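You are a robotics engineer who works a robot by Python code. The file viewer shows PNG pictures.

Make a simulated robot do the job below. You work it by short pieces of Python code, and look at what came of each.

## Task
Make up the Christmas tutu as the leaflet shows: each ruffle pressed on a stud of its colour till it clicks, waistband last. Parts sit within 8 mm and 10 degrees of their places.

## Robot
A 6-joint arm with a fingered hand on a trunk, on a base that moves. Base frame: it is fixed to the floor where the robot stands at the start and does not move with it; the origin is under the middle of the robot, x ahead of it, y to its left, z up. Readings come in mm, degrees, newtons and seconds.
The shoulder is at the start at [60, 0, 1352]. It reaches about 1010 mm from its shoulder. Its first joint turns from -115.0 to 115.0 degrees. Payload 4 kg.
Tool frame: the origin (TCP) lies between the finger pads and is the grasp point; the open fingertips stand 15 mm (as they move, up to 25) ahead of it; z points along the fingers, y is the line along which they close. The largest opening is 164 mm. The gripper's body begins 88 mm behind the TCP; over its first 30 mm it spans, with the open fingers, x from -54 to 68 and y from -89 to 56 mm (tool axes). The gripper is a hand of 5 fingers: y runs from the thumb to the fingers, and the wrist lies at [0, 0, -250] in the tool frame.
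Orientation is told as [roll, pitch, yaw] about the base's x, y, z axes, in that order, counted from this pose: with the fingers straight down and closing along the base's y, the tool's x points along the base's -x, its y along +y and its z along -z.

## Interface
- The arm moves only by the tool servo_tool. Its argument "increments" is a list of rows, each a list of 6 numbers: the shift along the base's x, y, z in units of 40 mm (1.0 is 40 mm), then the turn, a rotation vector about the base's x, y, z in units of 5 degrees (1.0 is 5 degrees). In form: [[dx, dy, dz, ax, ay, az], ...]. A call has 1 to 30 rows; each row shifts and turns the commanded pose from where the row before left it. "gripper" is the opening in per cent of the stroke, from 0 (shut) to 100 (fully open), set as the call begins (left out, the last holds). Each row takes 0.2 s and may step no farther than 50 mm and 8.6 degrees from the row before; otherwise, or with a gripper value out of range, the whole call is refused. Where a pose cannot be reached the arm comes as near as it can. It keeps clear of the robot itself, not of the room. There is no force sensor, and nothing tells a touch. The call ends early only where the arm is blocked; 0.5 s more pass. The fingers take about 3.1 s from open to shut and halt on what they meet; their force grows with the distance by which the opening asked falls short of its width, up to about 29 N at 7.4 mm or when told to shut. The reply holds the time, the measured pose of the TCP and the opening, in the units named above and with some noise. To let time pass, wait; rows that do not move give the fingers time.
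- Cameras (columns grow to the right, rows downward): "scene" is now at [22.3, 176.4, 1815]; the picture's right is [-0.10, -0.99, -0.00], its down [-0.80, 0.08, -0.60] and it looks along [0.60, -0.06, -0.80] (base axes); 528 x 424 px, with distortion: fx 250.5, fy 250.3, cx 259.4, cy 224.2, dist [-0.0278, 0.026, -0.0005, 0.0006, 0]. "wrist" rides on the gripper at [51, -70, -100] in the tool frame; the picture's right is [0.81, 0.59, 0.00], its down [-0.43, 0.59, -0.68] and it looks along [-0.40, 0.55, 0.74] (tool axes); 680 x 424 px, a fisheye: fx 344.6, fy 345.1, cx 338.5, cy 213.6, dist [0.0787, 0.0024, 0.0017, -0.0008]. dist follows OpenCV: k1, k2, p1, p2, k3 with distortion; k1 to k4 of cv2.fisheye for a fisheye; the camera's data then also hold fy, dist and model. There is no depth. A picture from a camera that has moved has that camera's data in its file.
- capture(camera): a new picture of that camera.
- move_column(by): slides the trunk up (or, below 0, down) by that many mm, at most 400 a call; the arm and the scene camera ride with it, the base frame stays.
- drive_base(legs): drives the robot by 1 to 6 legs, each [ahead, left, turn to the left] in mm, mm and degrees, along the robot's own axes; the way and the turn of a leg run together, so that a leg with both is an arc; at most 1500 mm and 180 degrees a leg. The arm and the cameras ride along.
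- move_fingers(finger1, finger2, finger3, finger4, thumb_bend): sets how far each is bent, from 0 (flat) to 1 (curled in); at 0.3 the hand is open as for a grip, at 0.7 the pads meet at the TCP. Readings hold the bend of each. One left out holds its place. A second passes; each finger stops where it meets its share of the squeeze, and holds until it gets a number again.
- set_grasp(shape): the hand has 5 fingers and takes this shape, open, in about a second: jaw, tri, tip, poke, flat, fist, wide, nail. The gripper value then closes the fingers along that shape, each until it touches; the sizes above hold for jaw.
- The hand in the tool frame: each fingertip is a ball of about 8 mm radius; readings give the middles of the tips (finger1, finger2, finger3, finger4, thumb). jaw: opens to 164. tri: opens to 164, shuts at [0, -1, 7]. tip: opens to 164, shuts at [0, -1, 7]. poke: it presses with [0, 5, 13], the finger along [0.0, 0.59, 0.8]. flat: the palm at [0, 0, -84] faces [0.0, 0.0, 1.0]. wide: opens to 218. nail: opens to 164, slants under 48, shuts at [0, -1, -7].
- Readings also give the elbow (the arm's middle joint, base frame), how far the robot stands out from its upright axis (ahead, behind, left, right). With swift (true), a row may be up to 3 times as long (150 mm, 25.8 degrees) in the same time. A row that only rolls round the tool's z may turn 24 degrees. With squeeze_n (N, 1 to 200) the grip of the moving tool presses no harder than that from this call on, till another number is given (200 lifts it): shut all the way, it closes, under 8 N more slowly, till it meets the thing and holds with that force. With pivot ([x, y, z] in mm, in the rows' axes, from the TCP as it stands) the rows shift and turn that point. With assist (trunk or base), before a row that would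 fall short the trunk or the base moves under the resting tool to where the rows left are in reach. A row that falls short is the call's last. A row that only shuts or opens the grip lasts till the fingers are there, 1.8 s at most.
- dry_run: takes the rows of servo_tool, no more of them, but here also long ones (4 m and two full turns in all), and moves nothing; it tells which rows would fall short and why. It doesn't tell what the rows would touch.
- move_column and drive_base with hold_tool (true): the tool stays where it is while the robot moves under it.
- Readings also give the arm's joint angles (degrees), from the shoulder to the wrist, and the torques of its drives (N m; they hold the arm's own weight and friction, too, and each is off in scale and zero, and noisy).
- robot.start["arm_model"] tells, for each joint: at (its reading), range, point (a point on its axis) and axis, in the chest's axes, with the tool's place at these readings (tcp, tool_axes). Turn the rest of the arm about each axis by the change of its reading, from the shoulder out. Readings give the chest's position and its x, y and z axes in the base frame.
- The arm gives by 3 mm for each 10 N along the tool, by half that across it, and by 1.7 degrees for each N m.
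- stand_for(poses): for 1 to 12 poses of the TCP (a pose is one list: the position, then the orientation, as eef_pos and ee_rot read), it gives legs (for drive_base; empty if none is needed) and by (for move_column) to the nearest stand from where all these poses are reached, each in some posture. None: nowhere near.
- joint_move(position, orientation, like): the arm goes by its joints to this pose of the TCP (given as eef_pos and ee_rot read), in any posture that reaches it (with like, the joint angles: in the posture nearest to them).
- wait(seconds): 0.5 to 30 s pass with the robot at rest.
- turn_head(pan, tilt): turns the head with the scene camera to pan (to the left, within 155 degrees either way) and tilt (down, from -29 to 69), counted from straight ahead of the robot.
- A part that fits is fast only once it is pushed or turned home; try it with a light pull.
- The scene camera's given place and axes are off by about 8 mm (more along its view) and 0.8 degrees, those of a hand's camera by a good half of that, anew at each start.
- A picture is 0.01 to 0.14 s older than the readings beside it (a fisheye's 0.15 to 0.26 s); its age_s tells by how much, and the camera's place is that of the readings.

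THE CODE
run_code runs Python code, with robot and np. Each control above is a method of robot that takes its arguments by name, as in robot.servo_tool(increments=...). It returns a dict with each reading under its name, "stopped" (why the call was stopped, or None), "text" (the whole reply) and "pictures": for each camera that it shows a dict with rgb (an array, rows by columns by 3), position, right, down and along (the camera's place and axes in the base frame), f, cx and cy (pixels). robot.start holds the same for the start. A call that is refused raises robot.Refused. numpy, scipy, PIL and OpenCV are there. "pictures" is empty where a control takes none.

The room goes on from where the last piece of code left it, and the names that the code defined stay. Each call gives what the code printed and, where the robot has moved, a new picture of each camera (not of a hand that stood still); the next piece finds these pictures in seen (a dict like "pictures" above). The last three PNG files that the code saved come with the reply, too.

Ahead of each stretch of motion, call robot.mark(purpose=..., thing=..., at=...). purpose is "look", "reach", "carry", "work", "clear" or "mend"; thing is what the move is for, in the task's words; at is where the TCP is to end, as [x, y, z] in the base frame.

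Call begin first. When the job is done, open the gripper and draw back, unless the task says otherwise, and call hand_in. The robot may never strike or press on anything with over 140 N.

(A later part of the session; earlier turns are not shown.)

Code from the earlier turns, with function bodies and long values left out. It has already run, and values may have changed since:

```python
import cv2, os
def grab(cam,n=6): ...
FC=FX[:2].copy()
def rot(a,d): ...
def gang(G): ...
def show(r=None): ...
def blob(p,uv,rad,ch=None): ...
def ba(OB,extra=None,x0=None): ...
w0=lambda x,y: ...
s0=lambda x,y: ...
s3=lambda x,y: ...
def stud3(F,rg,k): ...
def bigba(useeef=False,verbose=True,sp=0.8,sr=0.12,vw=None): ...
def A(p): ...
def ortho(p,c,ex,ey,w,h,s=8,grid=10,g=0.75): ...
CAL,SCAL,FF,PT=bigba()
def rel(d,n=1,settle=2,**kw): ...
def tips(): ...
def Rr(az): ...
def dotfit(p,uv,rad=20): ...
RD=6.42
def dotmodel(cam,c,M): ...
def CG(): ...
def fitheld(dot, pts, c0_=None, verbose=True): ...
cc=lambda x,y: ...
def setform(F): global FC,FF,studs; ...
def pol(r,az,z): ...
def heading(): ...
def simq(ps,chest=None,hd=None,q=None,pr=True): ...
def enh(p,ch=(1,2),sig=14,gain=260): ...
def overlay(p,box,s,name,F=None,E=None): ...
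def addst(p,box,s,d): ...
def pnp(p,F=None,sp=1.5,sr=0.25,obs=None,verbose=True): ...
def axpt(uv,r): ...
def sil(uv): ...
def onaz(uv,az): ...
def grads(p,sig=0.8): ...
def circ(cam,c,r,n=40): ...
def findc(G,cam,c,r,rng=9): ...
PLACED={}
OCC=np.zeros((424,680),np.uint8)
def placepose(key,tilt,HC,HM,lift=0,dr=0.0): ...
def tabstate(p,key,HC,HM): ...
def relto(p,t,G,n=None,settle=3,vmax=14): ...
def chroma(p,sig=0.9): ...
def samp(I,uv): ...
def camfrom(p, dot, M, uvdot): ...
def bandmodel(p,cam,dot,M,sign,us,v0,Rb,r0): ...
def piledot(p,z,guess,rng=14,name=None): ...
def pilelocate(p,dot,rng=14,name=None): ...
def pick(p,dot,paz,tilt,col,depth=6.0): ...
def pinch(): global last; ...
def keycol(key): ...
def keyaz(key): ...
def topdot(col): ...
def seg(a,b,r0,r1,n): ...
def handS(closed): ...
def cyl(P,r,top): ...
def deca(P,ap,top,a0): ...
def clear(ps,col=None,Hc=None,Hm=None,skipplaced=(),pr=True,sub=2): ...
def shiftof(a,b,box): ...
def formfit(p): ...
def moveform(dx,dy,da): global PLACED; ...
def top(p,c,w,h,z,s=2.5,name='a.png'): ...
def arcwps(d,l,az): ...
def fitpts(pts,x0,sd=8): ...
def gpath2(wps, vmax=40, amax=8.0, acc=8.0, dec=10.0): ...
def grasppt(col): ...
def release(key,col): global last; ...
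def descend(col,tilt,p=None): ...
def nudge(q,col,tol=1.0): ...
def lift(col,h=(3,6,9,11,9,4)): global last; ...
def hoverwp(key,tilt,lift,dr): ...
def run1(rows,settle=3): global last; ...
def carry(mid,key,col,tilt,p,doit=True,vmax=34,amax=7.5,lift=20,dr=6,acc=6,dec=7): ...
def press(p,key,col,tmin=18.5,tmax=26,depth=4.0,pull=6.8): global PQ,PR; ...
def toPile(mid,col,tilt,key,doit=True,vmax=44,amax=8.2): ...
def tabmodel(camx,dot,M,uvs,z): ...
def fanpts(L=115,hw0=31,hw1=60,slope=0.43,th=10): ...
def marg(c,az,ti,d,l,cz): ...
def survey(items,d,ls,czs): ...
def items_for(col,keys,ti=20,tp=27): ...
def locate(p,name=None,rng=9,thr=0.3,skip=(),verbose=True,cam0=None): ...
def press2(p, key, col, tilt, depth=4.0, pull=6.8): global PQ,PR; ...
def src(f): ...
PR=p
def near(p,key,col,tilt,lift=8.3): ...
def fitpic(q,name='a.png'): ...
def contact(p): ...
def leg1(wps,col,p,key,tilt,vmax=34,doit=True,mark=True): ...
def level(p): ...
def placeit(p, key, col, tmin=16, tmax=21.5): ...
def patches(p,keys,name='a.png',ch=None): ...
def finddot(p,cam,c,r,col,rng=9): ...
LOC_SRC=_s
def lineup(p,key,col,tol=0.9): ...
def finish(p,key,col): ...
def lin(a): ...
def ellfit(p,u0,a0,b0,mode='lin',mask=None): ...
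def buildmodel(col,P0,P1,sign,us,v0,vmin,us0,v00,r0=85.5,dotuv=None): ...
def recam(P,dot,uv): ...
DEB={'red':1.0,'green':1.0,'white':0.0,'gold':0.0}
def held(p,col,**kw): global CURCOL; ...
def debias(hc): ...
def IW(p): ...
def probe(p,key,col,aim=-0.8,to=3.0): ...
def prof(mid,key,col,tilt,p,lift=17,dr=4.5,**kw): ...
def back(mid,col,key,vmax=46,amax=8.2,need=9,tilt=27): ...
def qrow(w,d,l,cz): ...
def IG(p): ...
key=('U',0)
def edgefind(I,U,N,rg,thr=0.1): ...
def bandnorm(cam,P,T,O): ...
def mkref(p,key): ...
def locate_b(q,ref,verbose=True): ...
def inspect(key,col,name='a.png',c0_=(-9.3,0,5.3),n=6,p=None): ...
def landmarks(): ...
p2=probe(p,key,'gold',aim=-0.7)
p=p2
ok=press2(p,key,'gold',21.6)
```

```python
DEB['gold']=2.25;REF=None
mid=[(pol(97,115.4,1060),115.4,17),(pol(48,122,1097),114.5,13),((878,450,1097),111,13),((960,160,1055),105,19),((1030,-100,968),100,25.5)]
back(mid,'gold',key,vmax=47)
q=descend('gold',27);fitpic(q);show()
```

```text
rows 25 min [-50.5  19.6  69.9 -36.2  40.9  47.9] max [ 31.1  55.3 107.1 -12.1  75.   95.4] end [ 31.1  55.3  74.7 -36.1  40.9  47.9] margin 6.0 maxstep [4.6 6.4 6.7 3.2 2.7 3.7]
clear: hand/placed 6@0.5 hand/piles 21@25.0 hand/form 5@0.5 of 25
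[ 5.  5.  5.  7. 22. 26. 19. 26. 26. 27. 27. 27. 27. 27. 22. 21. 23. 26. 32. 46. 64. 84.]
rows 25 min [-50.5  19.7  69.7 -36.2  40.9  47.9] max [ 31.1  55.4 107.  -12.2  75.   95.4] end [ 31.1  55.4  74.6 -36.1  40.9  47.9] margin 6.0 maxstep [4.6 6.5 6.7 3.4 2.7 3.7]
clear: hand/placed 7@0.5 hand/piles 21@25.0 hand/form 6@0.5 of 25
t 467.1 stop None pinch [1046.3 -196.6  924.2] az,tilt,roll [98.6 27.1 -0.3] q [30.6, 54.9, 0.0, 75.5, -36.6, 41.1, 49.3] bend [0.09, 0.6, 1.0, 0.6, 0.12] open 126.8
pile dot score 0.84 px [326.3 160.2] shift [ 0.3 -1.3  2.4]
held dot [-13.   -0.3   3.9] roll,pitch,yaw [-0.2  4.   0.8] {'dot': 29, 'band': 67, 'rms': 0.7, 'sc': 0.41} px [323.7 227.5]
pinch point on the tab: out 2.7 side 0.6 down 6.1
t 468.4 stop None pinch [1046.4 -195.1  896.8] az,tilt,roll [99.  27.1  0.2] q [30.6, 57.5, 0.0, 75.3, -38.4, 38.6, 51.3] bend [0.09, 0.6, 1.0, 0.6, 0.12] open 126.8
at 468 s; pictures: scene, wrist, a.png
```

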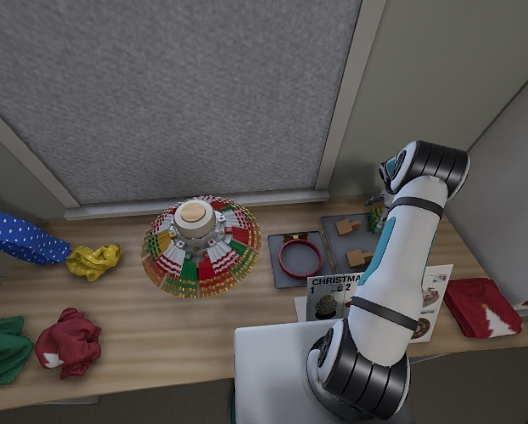

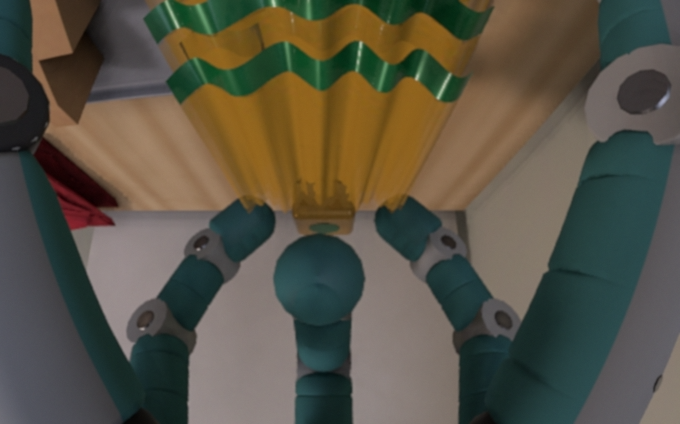

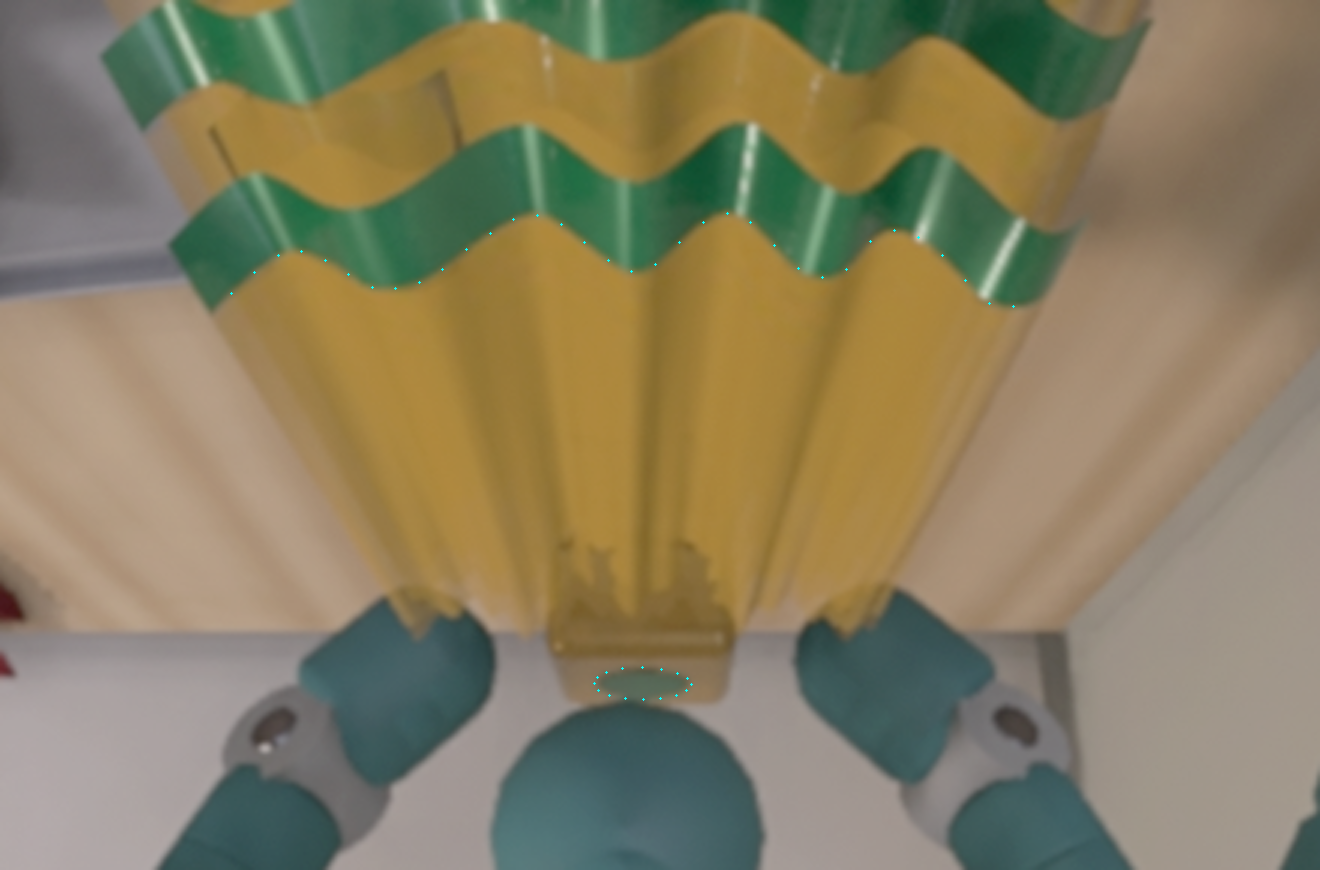

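```python
nudge(q,'gold')
p=lift('gold');k_=contact(p);show();assert 4.5<k_[2]<8.2 and abs(level(p)-23)<3
key=('U',2)
mid=[((1028,-100,995),104,24),((915,170,1045),135,20),((785,420,1058),168,19),(pol(122,195,1038),184,20.5)]
carry(mid,key,'gold',21.5,p,doit=False,lift=17,dr=4.5,vmax=40,acc=7,dec=8)
m=prof(mid,key,'gold',21.5,p,vmax=40,acc=7,dec=8);assert m[:-7].min()>14
p=carry(mid,key,'gold',21.5,p,lift=17,dr=4.5,vmax=40,acc=7,dec=8)
p=placeit(p,key,'gold',tmin=20,tmax=22.5);show()
```

```text
pinch [[-4.9, 16.9, 9.9], [-4.4, -18.6, 10.6]] [0.09, 0.63, 1.0, 0.63, 0.12]
held dot [-10.7  -0.2   7.4] roll,pitch,yaw [ 0.8  1.3 -0.3] {'dot': 32, 'band': 67, 'rms': 0.69, 'sc': 0.64} px [324.1 217.2]
fingertip middles on the tab: out 3.9 side 0.3 down 5.9; level at tilt 23.3
t 472.0 stop None pinch [1045.7 -195.4  939.3] az,tilt,roll [99.  27.1  0. ] q [30.6, 52.9, 0.0, 76.8, -36.1, 41.0, 48.4] bend [0.09, 0.63, 1.0, 0.63, 0.12] open 126.8
rows 27 min [-51.2   4.1  76.3 -35.7  29.2  40.3] max [ 30.3  53.2 132.4 -27.2  42.2  48. ] end [-49.5  20.6 120.7 -35.1  29.2  43.8] margin 14.6 maxstep [5.4 4.2 5.3 1.9 2.2 1.2]
clear: hand/placed 16@27.0 hand/form 11@27.0 ruffle/placed 17@27.0 ruffle/piles 36@0.5 ruffle/form 7@27.0 of 27
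least clearance by row [117. 101.  85.  71.  67.  69.  60.  58.  58.  52.  45.  39.  32.  18.  10.   7.]
rows 27 min [-51.2   4.1  76.3 -35.7  29.2  40.3] max [ 30.3  53.2 132.4 -27.2  42.2  48. ] end [-49.5  20.6 120.7 -35.1  29.2  43.8] margin 14.6 maxstep [5.4 4.2 5.3 1.9 2.2 1.2]
clear: hand/placed 16@27.0 hand/form 11@27.0 ruffle/placed 17@27.0 ruffle/piles 36@0.5 ruffle/form 7@27.0 of 27
t 478.7 stop None pinch [ 764.9  557.7 1003.2] az,tilt,roll [-172.5   21.6   -0. ] q [-49.5, 19.9, 0.0, 121.3, -35.1, 29.2, 43.6] bend [0.09, 0.63, 1.0, 0.63, 0.12] open 126.8
loc [1.86, -0.33, 1.68, -0.02, -0.03, 0.17] U0:0.85[0.3, -0.2] U1:0.87[-0.2, 0.0] U3:0.86[-0.0, 0.1]
held dot [-10.5  -0.1   7.1] roll,pitch,yaw [ 0.7 -0.  -0.5] {'dot': 32, 'band': 67, 'rms': 0.82, 'sc': 0.75} px [324.4 217.4]
tab underside: out 3.3 side -0.0 up 15.8 | middle out 3.3 side 0.0 | roll,pitch,yaw [ 0.6  0.4 -0.7]
fingertip middles on the tab: out 3.7 side 0.2 down 6.0; level at tilt 22.0
loc [-0.43, -0.24, 3.76, -0.05, -0.04, 0.03] U0:0.85[0.1, -0.3] U1:0.86[-0.0, 0.3] U3:0.85[-0.1, -0.0]
held dot [-10.5  -0.1   7.1] roll,pitch,yaw [ 0.7 -0.1 -0.5] {'dot': 32, 'band': 67, 'rms': 0.81, 'sc': 0.68} px [324.4 217.4]
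tab underside: out -0.8 side -1.4 up 7.7 | middle out -0.9 side -1.4 | roll,pitch,yaw [-0.   0.4 -0.2]
t 479.8 stop None pinch [769.9 559.4 994.6] az,tilt,roll [-173.    21.6    0.6] q [-48.9, 21.0, 0.0, 121.2, -36.0, 27.7, 44.9] bend [0.09, 0.63, 1.0, 0.63, 0.12] open 126.8
at 480 s; pictures: scene, wrist, a.png
```

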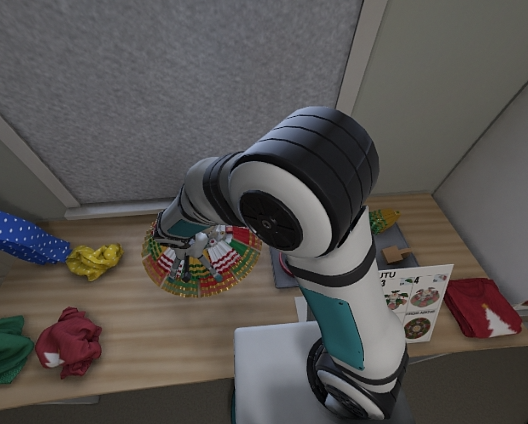

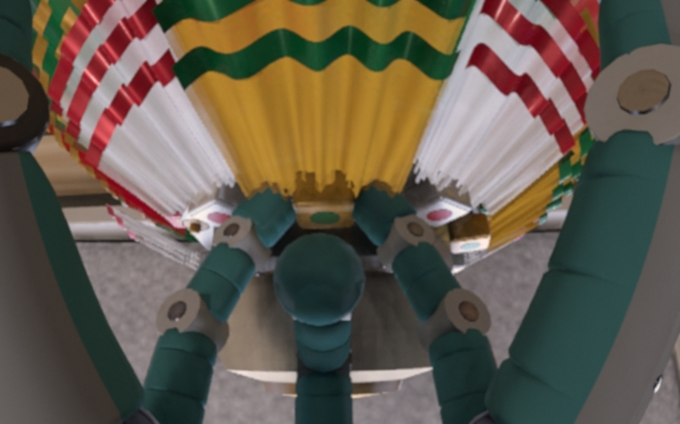

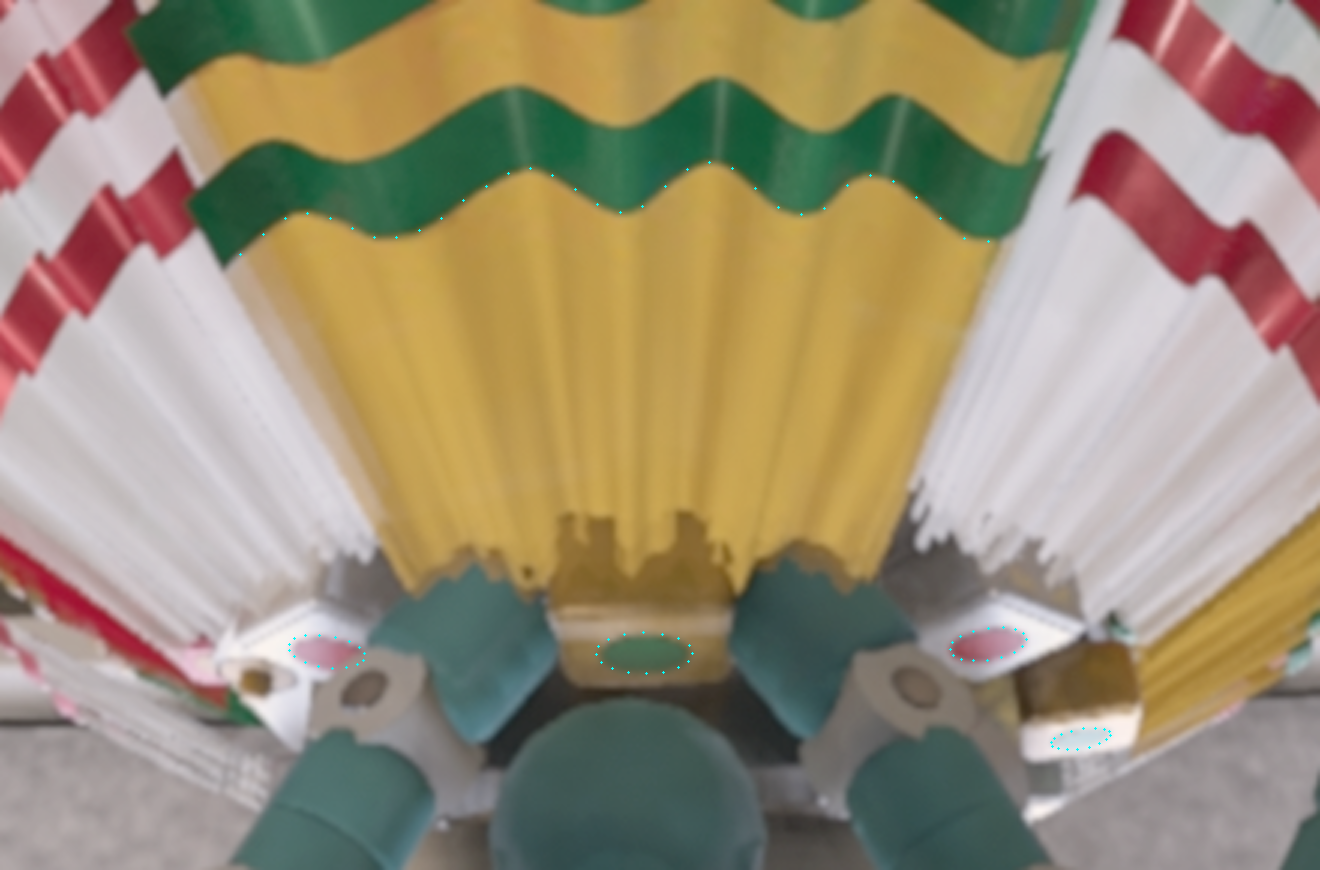

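```python
def finishG(p,key,col='gold'):
    global REF
    REF=None;p=lineup(p,key,col);e=(p['b']+p['m'])/2-[-0.45,0,0];assert np.hypot(*e[:2])<1.1 and p['lq'][1]>=2
    REF=mkref(p,key);ok=press2(p,key,col,20);REF=None;print('CLICKED' if ok else 'NOT CLICKED');show();return ok
ok=finishG(p,key)
```

```text
loc [-0.75, 0.32, 3.01, -0.06, 0.01, 0.14] U0:0.85[-0.1, -0.2] U1:0.85[0.1, 0.0] U3:0.85[-0.1, 0.1]
held dot [-10.5  -0.1   7.2] roll,pitch,yaw [ 0.7 -0.1 -0.5] {'dot': 32, 'band': 67, 'rms': 0.81, 'sc': 0.7} px [324.4 217.4]
tab underside: out -0.3 side -0.0 up 7.8 | middle out -0.3 side -0.0 | roll,pitch,yaw [-0.1  0.4 -0.1]
band points 78 left 35 offset rms 2.3
by bands: moved [-0.4  0.4 -8.9  0.1  0.  -0.1] readings [ 0.   0.3 -9.2] score 0.68 (73, 72) rms 0.36
held dot [-11.5  -0.3   6.4] roll,pitch,yaw [ 0.4 -0.1 -0.6] {'dot': 32, 'band': 67, 'rms': 0.76, 'sc': 0.62} px [323.9 220.5]
tab underside: out -0.5 side 0.3 up -0.2 | middle out -0.5 side 0.2 | roll,pitch,yaw [-0.5  0.4 -0.2]
pressed: hand sank 9.0 of 11.8 dtorque [-1.5  2.5  0.1  0.5  0.2 -0.1  0.1]
by bands: moved [ 0.1  0.5 -6.5  0.   0.  -0.1] readings [-0.2  1.3 -7. ] score 0.74 (76, 75) rms 0.25
held dot [-10.   -0.4   8.5] roll,pitch,yaw [ 0.3 -0.2 -0.6] {'dot': 32, 'band': 67, 'rms': 0.74, 'sc': 0.66} px [323.7 214.1]
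tab underside: out -0.5 side 0.2 up -0.2 | middle out -0.5 side 0.2 | roll,pitch,yaw [-0.5  0.3 -0.2]
pulled 6.8: hand rose 2.5, tab rose -0.1 dtorque [-0.8 -4.4  0.1 -2.  -0.2 -0.1  0. ]
CLICKED
t 483.5 stop None pinch [768.9 561.6 987.9] az,tilt,roll [-173.1   21.3    0.7] q [-49.1, 21.9, 0.0, 121.0, -36.7, 27.2, 45.9] bend [0.09, 0.63, 1.0, 0.63, 0.12] open 126.8
at 484 s; pictures: scene, wrist, a.png, b.png
```

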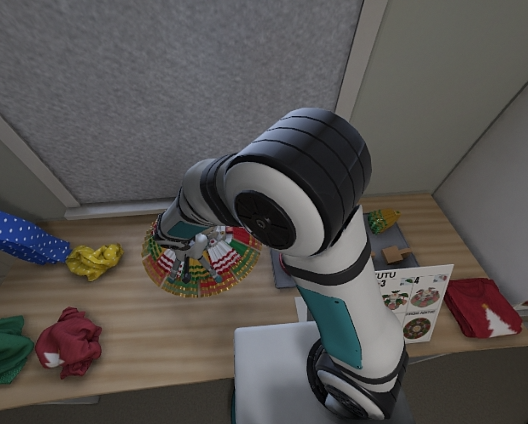

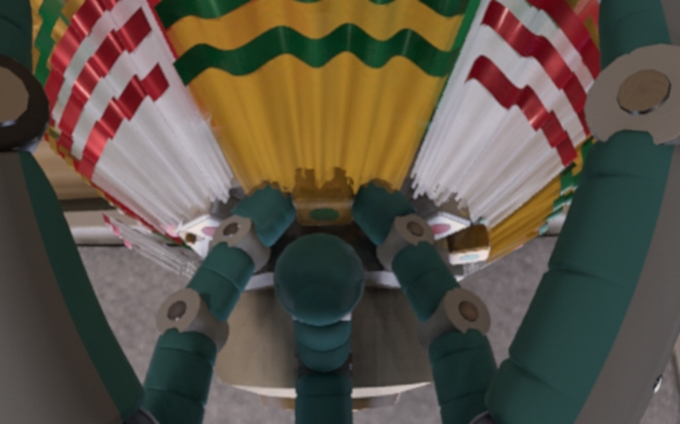

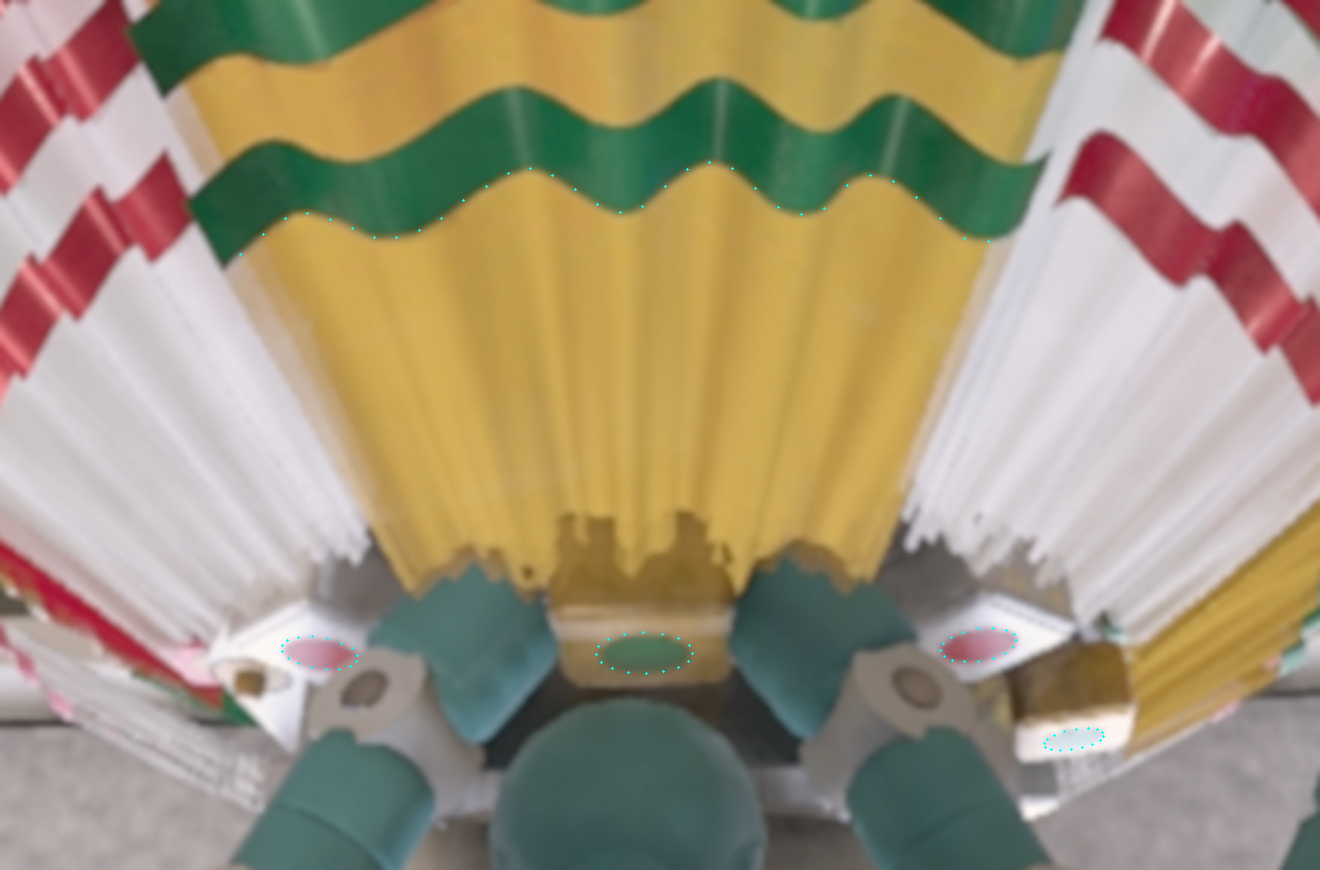

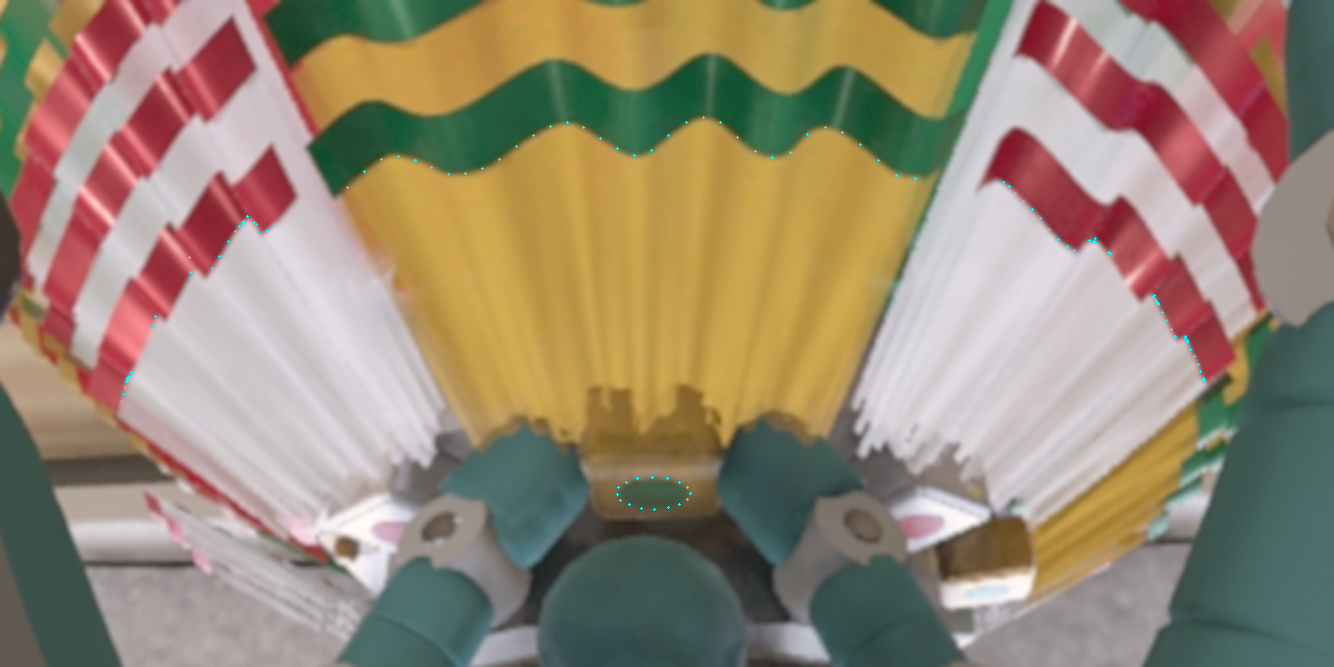

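```python
mid=[(pol(120,197,1045),184,20),((795,420,1048),168,19),((915,170,1020),135,20),((1028,-100,955),104,25)]
back(mid,'gold',key,vmax=47)
q=descend('gold',27);assert q['hq']['band']>55 and np.abs(q['g']-[3,0,5.5]).max()<3
nudge(q,'gold')
p=lift('gold');k_=contact(p);fitpic(p);show()
key=('U',4)
mid=[((1030,-110,985),114,24),((965,80,1020),165,20),((885,290,1038),222,19.5),(pol(135,261,1032),254,20.5)]
carry(mid,key,'gold',21.5,p,doit=False,lift=17,dr=4.5,vmax=37,acc=7.5,dec=8)
m=prof(mid,key,'gold',21.5,p,vmax=37,acc=7.5,dec=8)
```

```text
rows 23 min [-50.2   6.3  74.3 -37.   28.8  40.8] max [ 31.   57.  131.6 -27.9  39.9  51.1] end [ 31.   57.   74.3 -37.   39.9  49.2] margin 15.4 maxstep [6.  5.1 6.2 4.  3.2 2.6]
clear: hand/placed 5@0.5 hand/piles 21@23.0 hand/form 7@0.5 of 23
[ 5.  7.  7.  8. 23. 38. 37. 38. 35. 36. 41. 50. 57. 56. 55. 55. 56. 63. 74. 75. 79. 82.]
rows 23 min [-50.2   6.4  74.2 -37.   28.7  40.8] max [ 30.9  57.1 131.5 -27.9  40.   51.1] end [ 30.9  57.1  74.2 -37.   40.   49.2] margin 15.5 maxstep [5.9 5.  6.1 4.3 3.3 2.6]
clear: hand/placed 7@0.5 hand/piles 21@23.0 hand/form 7@0.5 of 23
t 490.8 stop None pinch [1046.  -198.3  909.1] az,tilt,roll [99.1 27.4  0.3] q [30.8, 56.1, 0.0, 75.8, -37.8, 39.1, 50.2] bend [0.09, 0.6, 1.0, 0.6, 0.12] open 126.8
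pile dot score 0.83 px [324.4 155. ] shift [ 0.2 -1.7  2.9]
held dot [-13.9   0.2   3.9] roll,pitch,yaw [-0.2  4.   0.4] {'dot': 27, 'band': 67, 'rms': 0.66, 'sc': 0.36} px [325.2 229.1]
pinch point on the tab: out 3.5 side 0.1 down 6.5
pinch [[-4.6, 17.6, 10.8], [-5.0, -18.3, 11.2]] [0.09, 0.63, 1.0, 0.63, 0.12]
held dot [-11.   -0.5   6.6] roll,pitch,yaw [-0.7  1.4 -0. ] {'dot': 32, 'band': 67, 'rms': 0.68, 'sc': 0.65} px [323.5 219.2]
fingertip middles on the tab: out 3.9 side 0.4 down 6.8; level at tilt 23.4
t 495.7 stop None pinch [1045.5 -194.9  922.3] az,tilt,roll [98.8 27.2  0.1] q [30.5, 54.7, 0.0, 76.4, -37.1, 40.2, 49.9] bend [0.09, 0.63, 1.0, 0.63, 0.12] open 126.8
rows 28 min [ -20.3    9.2   76.8  -37.    21.3 -116.5] max [ 30.2  54.4 129.7  35.3  40.1  49.4] end [ -20.3   20.8  120.4   35.3   29.6 -116.5] margin 17.3 maxstep [ 3.8  4.8  5.7  5.3  2.9 10.2]
clear: hand/placed 16@28.0 hand/form 11@28.0 ruffle/placed 17@28.0 ruffle/piles 36@0.5 ruffle/form 7@28.0 of 28
least clearance by row [134. 126. 119. 115. 112. 110. 103. 102.  95.  83.  69.  56.  36.  20.  10.   7.]
at 496 s; pictures: scene, wrist, a.png
```

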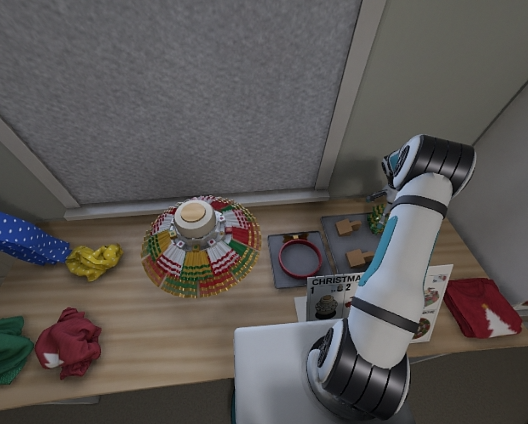

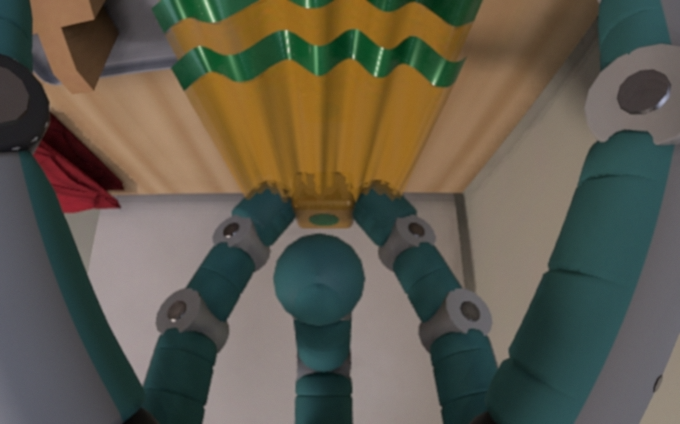

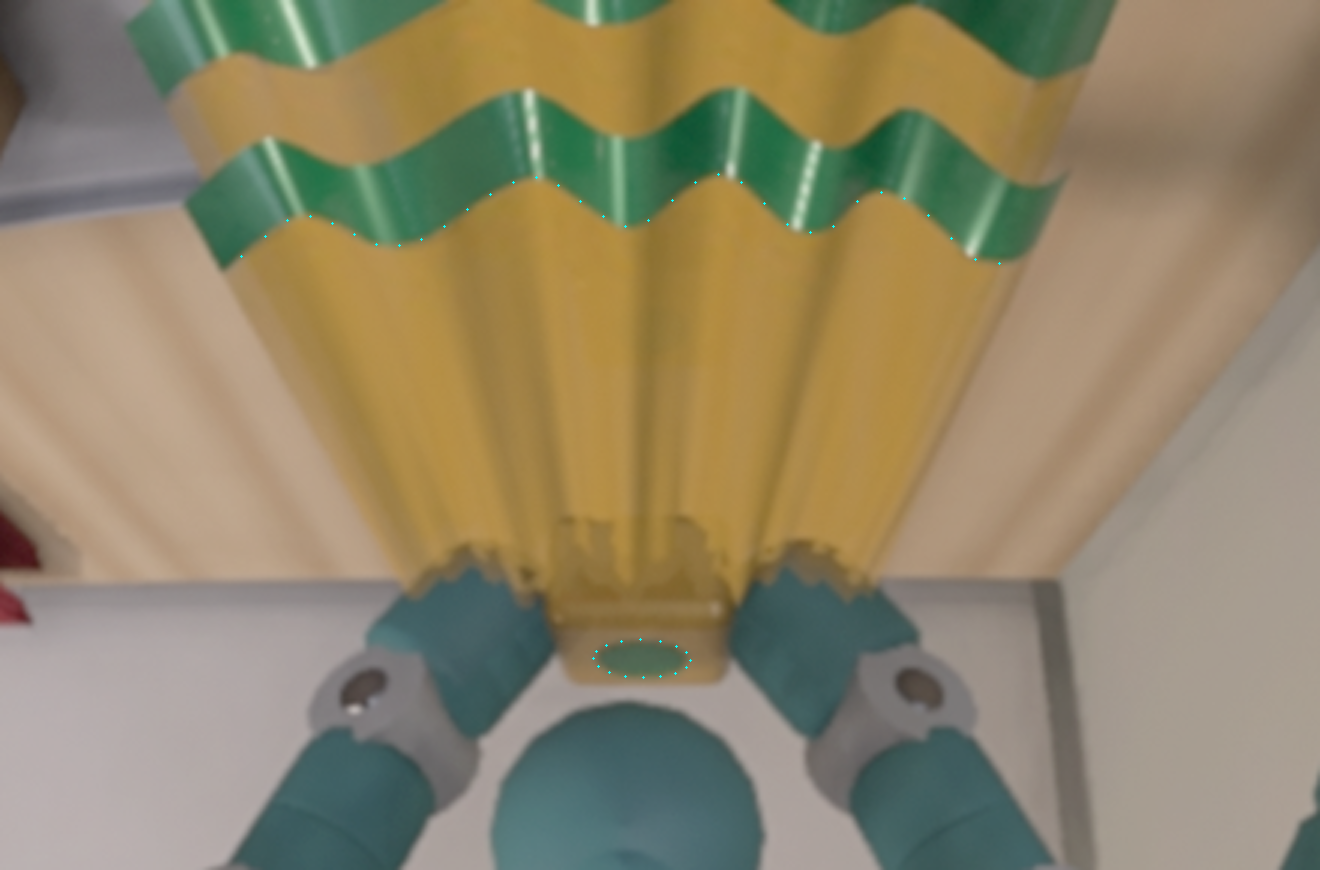

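```python
SC1=grab('scene',12)
p=carry(mid,key,'gold',21.5,p,lift=17,dr=4.5,vmax=37,acc=7.5,dec=8)
p=placeit(p,key,'gold',tmin=20,tmax=22.5);show()
```

```text
rows 28 min [ -20.3    9.2   76.8  -37.    21.3 -116.5] max [ 30.2  54.4 129.7  35.3  40.1  49.4] end [ -20.3   20.8  120.4   35.3   29.6 -116.5] margin 17.3 maxstep [ 3.8  4.8  5.7  5.3  2.9 10.2]
clear: hand/placed 16@28.0 hand/form 11@28.0 ruffle/placed 17@28.0 ruffle/piles 36@0.5 ruffle/form 7@28.0 of 28
t 502.5 stop None pinch [ 841.   479.1 1003.9] az,tilt,roll [-100.8   21.4    0.1] q [-20.0, 20.3, 0.0, 120.6, 35.0, 29.9, -116.1] bend [0.09, 0.63, 1.0, 0.63, 0.12] open 126.8
loc [0.56, 0.2, 3.38, -0.05, -0.04, 0.16] U2:0.82[0.3, -0.3] U3:0.91[-0.1, 0.1] U5:0.86[-0.1, 0.1]
held dot [-11.   -0.4   6.5] roll,pitch,yaw [-0.9 -0.2 -0.2] {'dot': 32, 'band': 67, 'rms': 0.79, 'sc': 0.78} px [323.6 219.4]
tab underside: out 2.2 side -0.2 up 16.3 | middle out 2.2 side -0.4 | roll,pitch,yaw [-1.1  0.3  0.2]
fingertip middles on the tab: out 4.0 side 0.3 down 6.8; level at tilt 21.8
loc [0.14, -0.42, 1.24, -0.04, -0.04, 0.17] L5:0.44[1.5, 0.6] L6:0.47[2.4, 0.4] U2:0.81[0.1, -0.2] U5:0.85[-0.5, 0.2] U6:0.54[0.2, -0.4]
held dot [-11.   -0.4   6.5] roll,pitch,yaw [-0.9 -0.2 -0.2] {'dot': 32, 'band': 67, 'rms': 0.79, 'sc': 0.76} px [323.6 219.4]
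tab underside: out 1.2 side -0.5 up 8.2 | middle out 1.2 side -0.5 | roll,pitch,yaw [ 0.4  0.2 -0.2]
t 503.6 stop None pinch [841.  483.3 995.5] az,tilt,roll [-100.4   21.5   -1.4] q [-20.7, 21.0, 0.0, 121.4, 36.3, 27.2, -117.9] bend [0.09, 0.63, 1.0, 0.63, 0.12] open 126.8
at 504 s; pictures: scene, wrist, a.png
```

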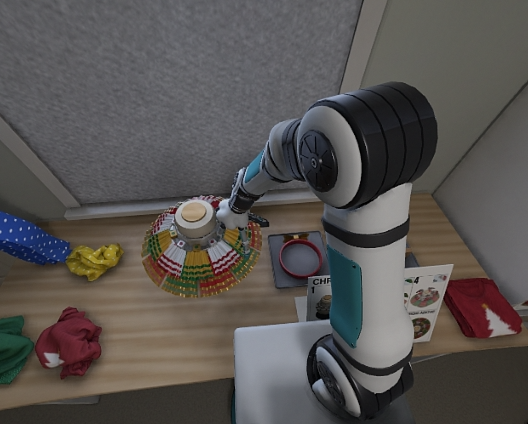

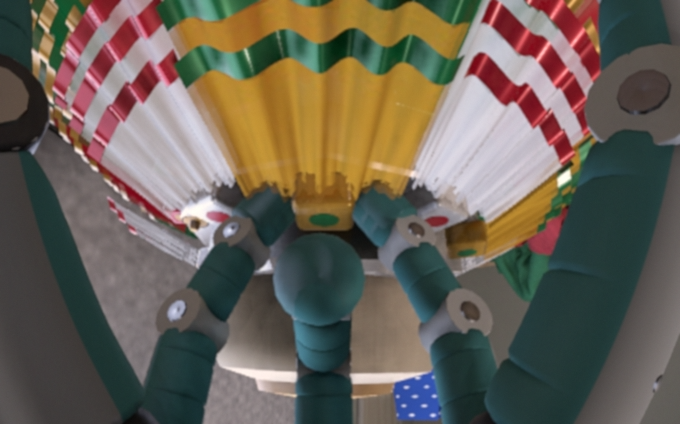

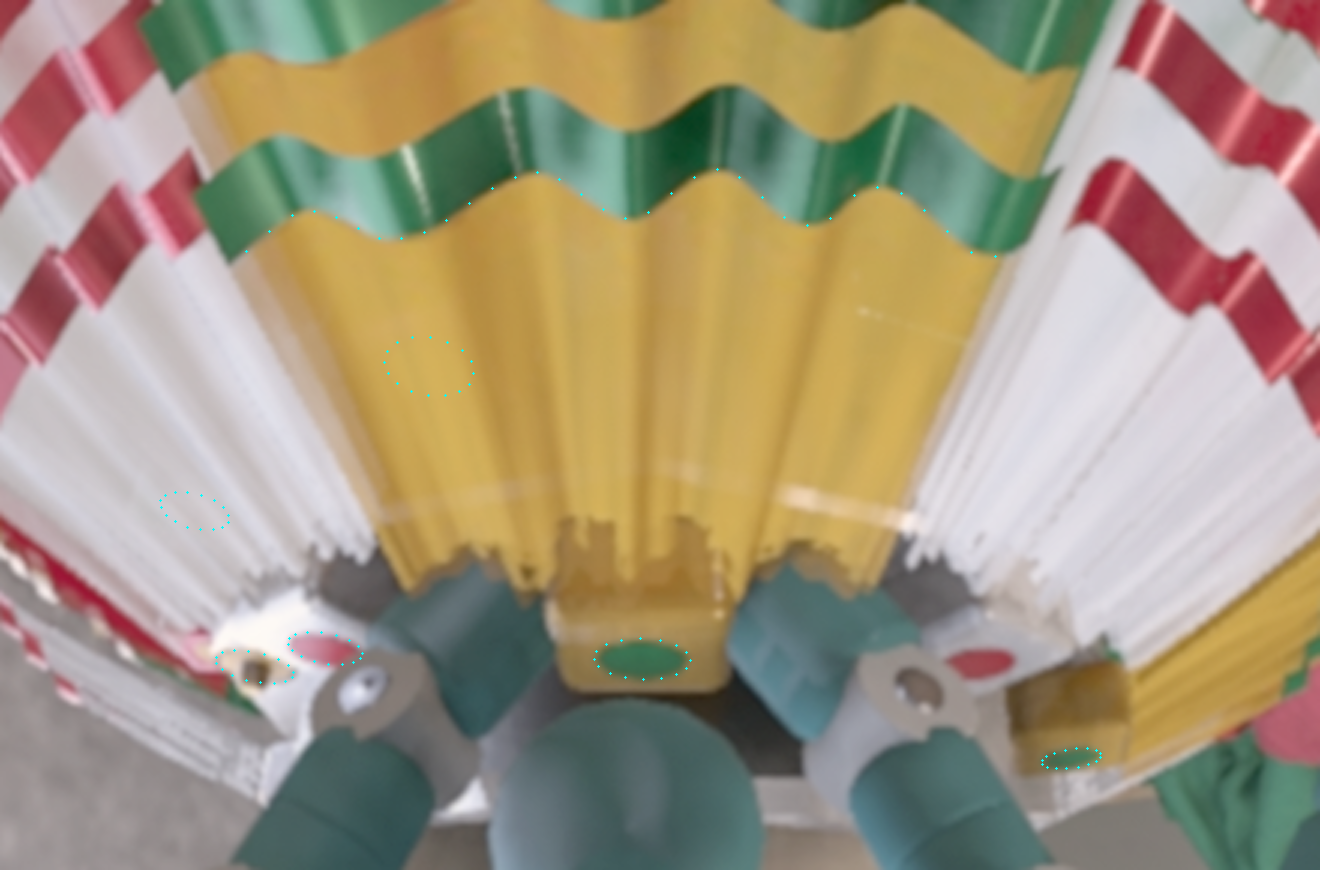

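```python
OCC0=OCC.copy();OCC=cv2.erode(OCC.astype(np.uint8),np.ones((11,11),np.uint8))
LOC2=LOC_SRC.replace("if abs(wrap(a-ca))>76 or key in skip: continue","if abs(wrap(a-ca))>76 or key in skip or key[0]=='L' or (key not in PLACED): continue");exec(LOC2)
p=inspect(key,'gold','a.png',c0_=p['hx'][:3],n=8);patches(p,[('U',6),('U',5),('U',3),('U',2)],'b.png')
```

```text
loc [-0.33, -0.27, 2.07, -0.01, 0.08, 0.26] U2:0.81[-0.4, -0.0] U3:0.85[0.5, -0.2] U5:0.85[-0.1, 0.3]
held dot [-11.   -0.4   6.5] roll,pitch,yaw [-0.9 -0.2 -0.2] {'dot': 32, 'band': 67, 'rms': 0.78, 'sc': 0.76} px [323.6 219.4]
tab underside: out 0.4 side -0.7 up 7.9 | middle out 0.4 side -0.6 | roll,pitch,yaw [ 0.3  0.2 -0.3]
at 504 s; pictures: a.png, b.png
```

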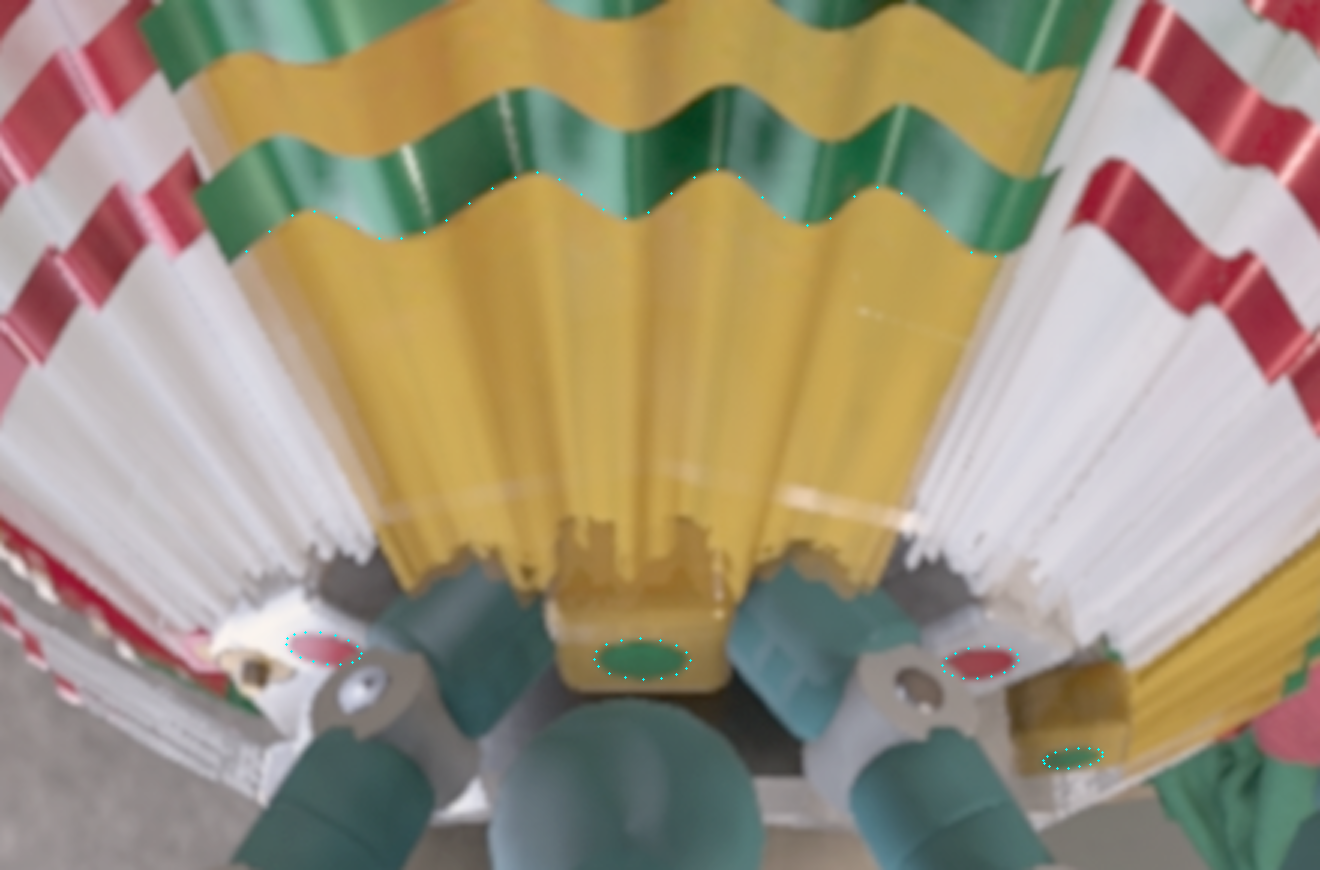

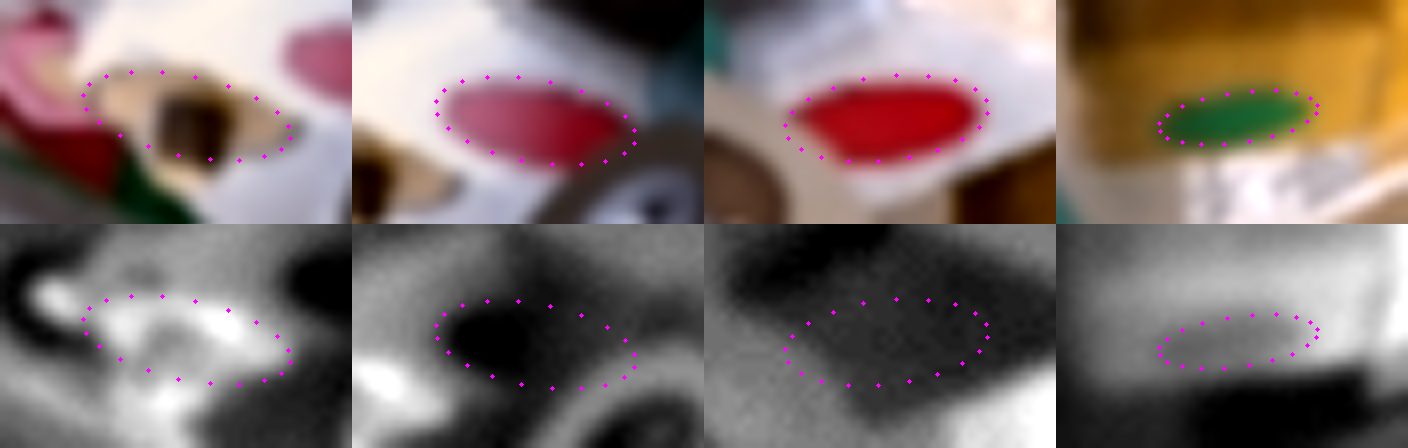

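```python
REFA=mkref(PR,('U',2));REFA['az']=keyaz(('U',2))
def absref(p,key):
    R=rot([0,0,1],keyaz(key)-REFA['az']);C=np.array([*FC,0])
    return dict(P=(REFA['P']-C)@R.T+C,T=REFA['T']@R.T,O=REFA['O']@R.T,p=p)
REF=absref(p,key);t_=inspect(key,'gold','a.png',c0_=p['hx'][:3],n=8);REF=None
```

```text
band points 73 left 31 offset rms 2.3
by bands: moved [-0.  -0.6  0.5 -0.1 -0.1  0.1] readings [0. 0. 0.] score 0.74 (72, 65) rms 0.53
held dot [-11.   -0.4   6.5] roll,pitch,yaw [-0.9 -0.2 -0.2] {'dot': 32, 'band': 67, 'rms': 0.78, 'sc': 0.76} px [323.6 219.4]
tab underside: out 1.1 side -0.6 up 8.3 | middle out 1.1 side -0.5 | roll,pitch,yaw [ 0.4  0.2 -0.4]
at 504 s; pictures: a.png
```

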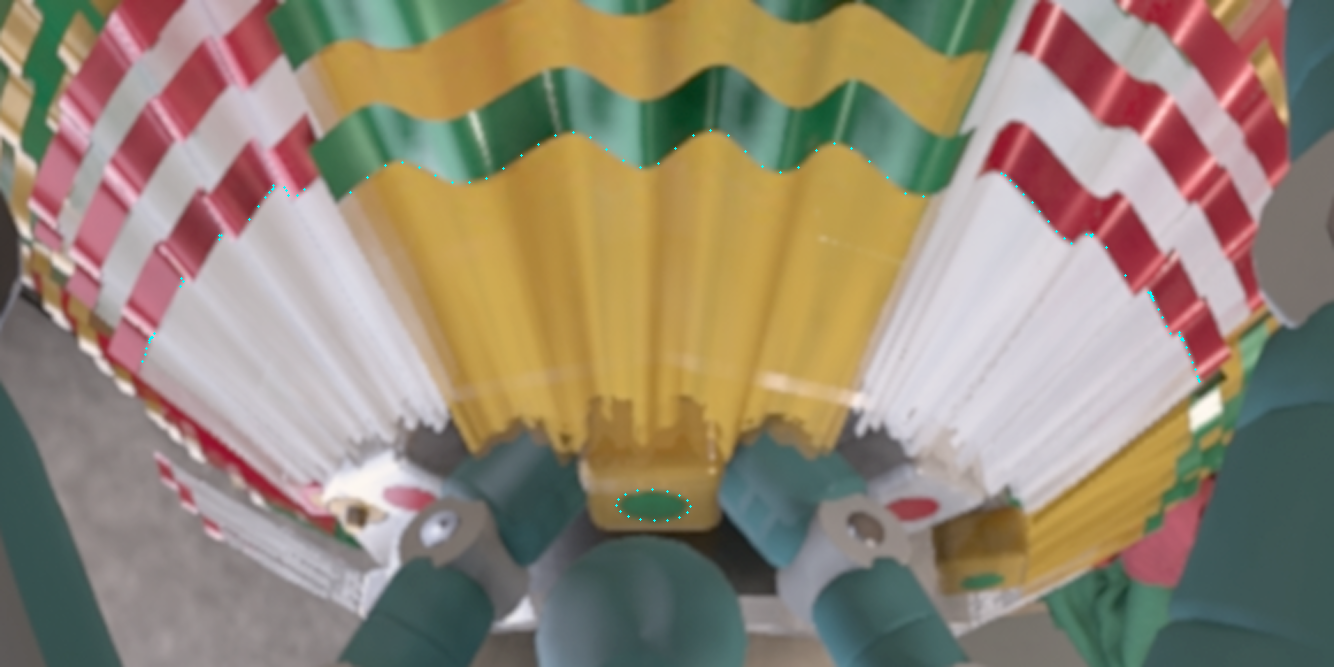

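```python
def finishA(p,key,col='gold'):
    # p: a picture whose camera is known from the dots; go on by the neighbours' bands
    global REF
    REF=absref(p,key);t=inspect(key,col,None,c0_=p['hx'][:3],n=6);REF=absref(t,key)
    t=lineup(t,key,col);e=(t['b']+t['m'])/2-[-0.45,0,0];assert np.hypot(*e[:2])<1.1 and t['lq'][1]>=50
    REF=absref(t,key);ok=press2(t,key,col,20);REF=None;print('CLICKED' if ok else 'NOT CLICKED');show();return ok
ok=finishA(p,key)
```

```text
by bands: moved [-0.1 -0.6  0.4 -0.1 -0.1  0.1] readings [0. 0. 0.] score 0.74 (72, 66) rms 0.50
held dot [-11.   -0.4   6.5] roll,pitch,yaw [-0.9 -0.2 -0.2] {'dot': 32, 'band': 67, 'rms': 0.78, 'sc': 0.76} px [323.6 219.4]
tab underside: out 1.1 side -0.6 up 8.3 | middle out 1.1 side -0.5 | roll,pitch,yaw [ 0.3  0.2 -0.4]
by bands: moved [ 0.   1.3  0.  -0.  -0.   0. ] readings [-0.5  2.8  0.9] score 0.73 (72, 64) rms 0.57
held dot [-11.   -0.4   6.5] roll,pitch,yaw [-0.8 -0.2 -0.1] {'dot': 32, 'band': 67, 'rms': 0.77, 'sc': 0.76} px [323.5 219.4]
tab underside: out -0.1 side -0.4 up 8.3 | middle out -0.2 side -0.3 | roll,pitch,yaw [ 0.4  0.2 -0.3]
by bands: moved [-0.3  0.5 -9.4 -0.  -0.  -0.1] readings [  0.7  -1.1 -10.3] score 0.71 (71, 63) rms 0.61
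held dot [-11.5  -0.6   5.6] roll,pitch,yaw [-1.6 -0.1 -0.1] {'dot': 32, 'band': 67, 'rms': 0.74, 'sc': 0.74} px [323.  221.9]
tab underside: out -0.5 side -0.1 up -0.2 | middle out -0.6 side -0.1 | roll,pitch,yaw [-0.4  0.4 -0.2]
pressed: hand sank 9.4 of 12.3 dtorque [ 0.   1.8  0.3  2.  -0.2  0.  -0. ]
by bands: moved [-0.7  0.8 -7.3 -0.   0.1 -0.2] readings [-0.8 -0.4 -8.4] score 0.70 (71, 62) rms 0.54
held dot [-10.4  -0.7   7.4] roll,pitch,yaw [-1.5 -0.2 -0.1] {'dot': 32, 'band': 67, 'rms': 0.75, 'sc': 0.75} px [322.8 216.7]
tab underside: out -0.5 side 0.0 up -0.2 | middle out -0.6 side -0.0 | roll,pitch,yaw [-0.3  0.4 -0.2]
pulled 6.8: hand rose 2.0, tab rose -0.0 dtorque [-0.7 -2.9  0.5 -0.9  0.2  0.  -0. ]
CLICKED
t 507.3 stop None pinch [839.7 485.7 988. ] az,tilt,roll [-100.5   21.5   -1.3] q [-21.1, 22.0, 0.0, 121.3, 37.2, 26.4, -118.7] bend [0.09, 0.63, 1.0, 0.63, 0.12] open 126.8
at 507 s; pictures: scene, wrist, a.png, b.png
```

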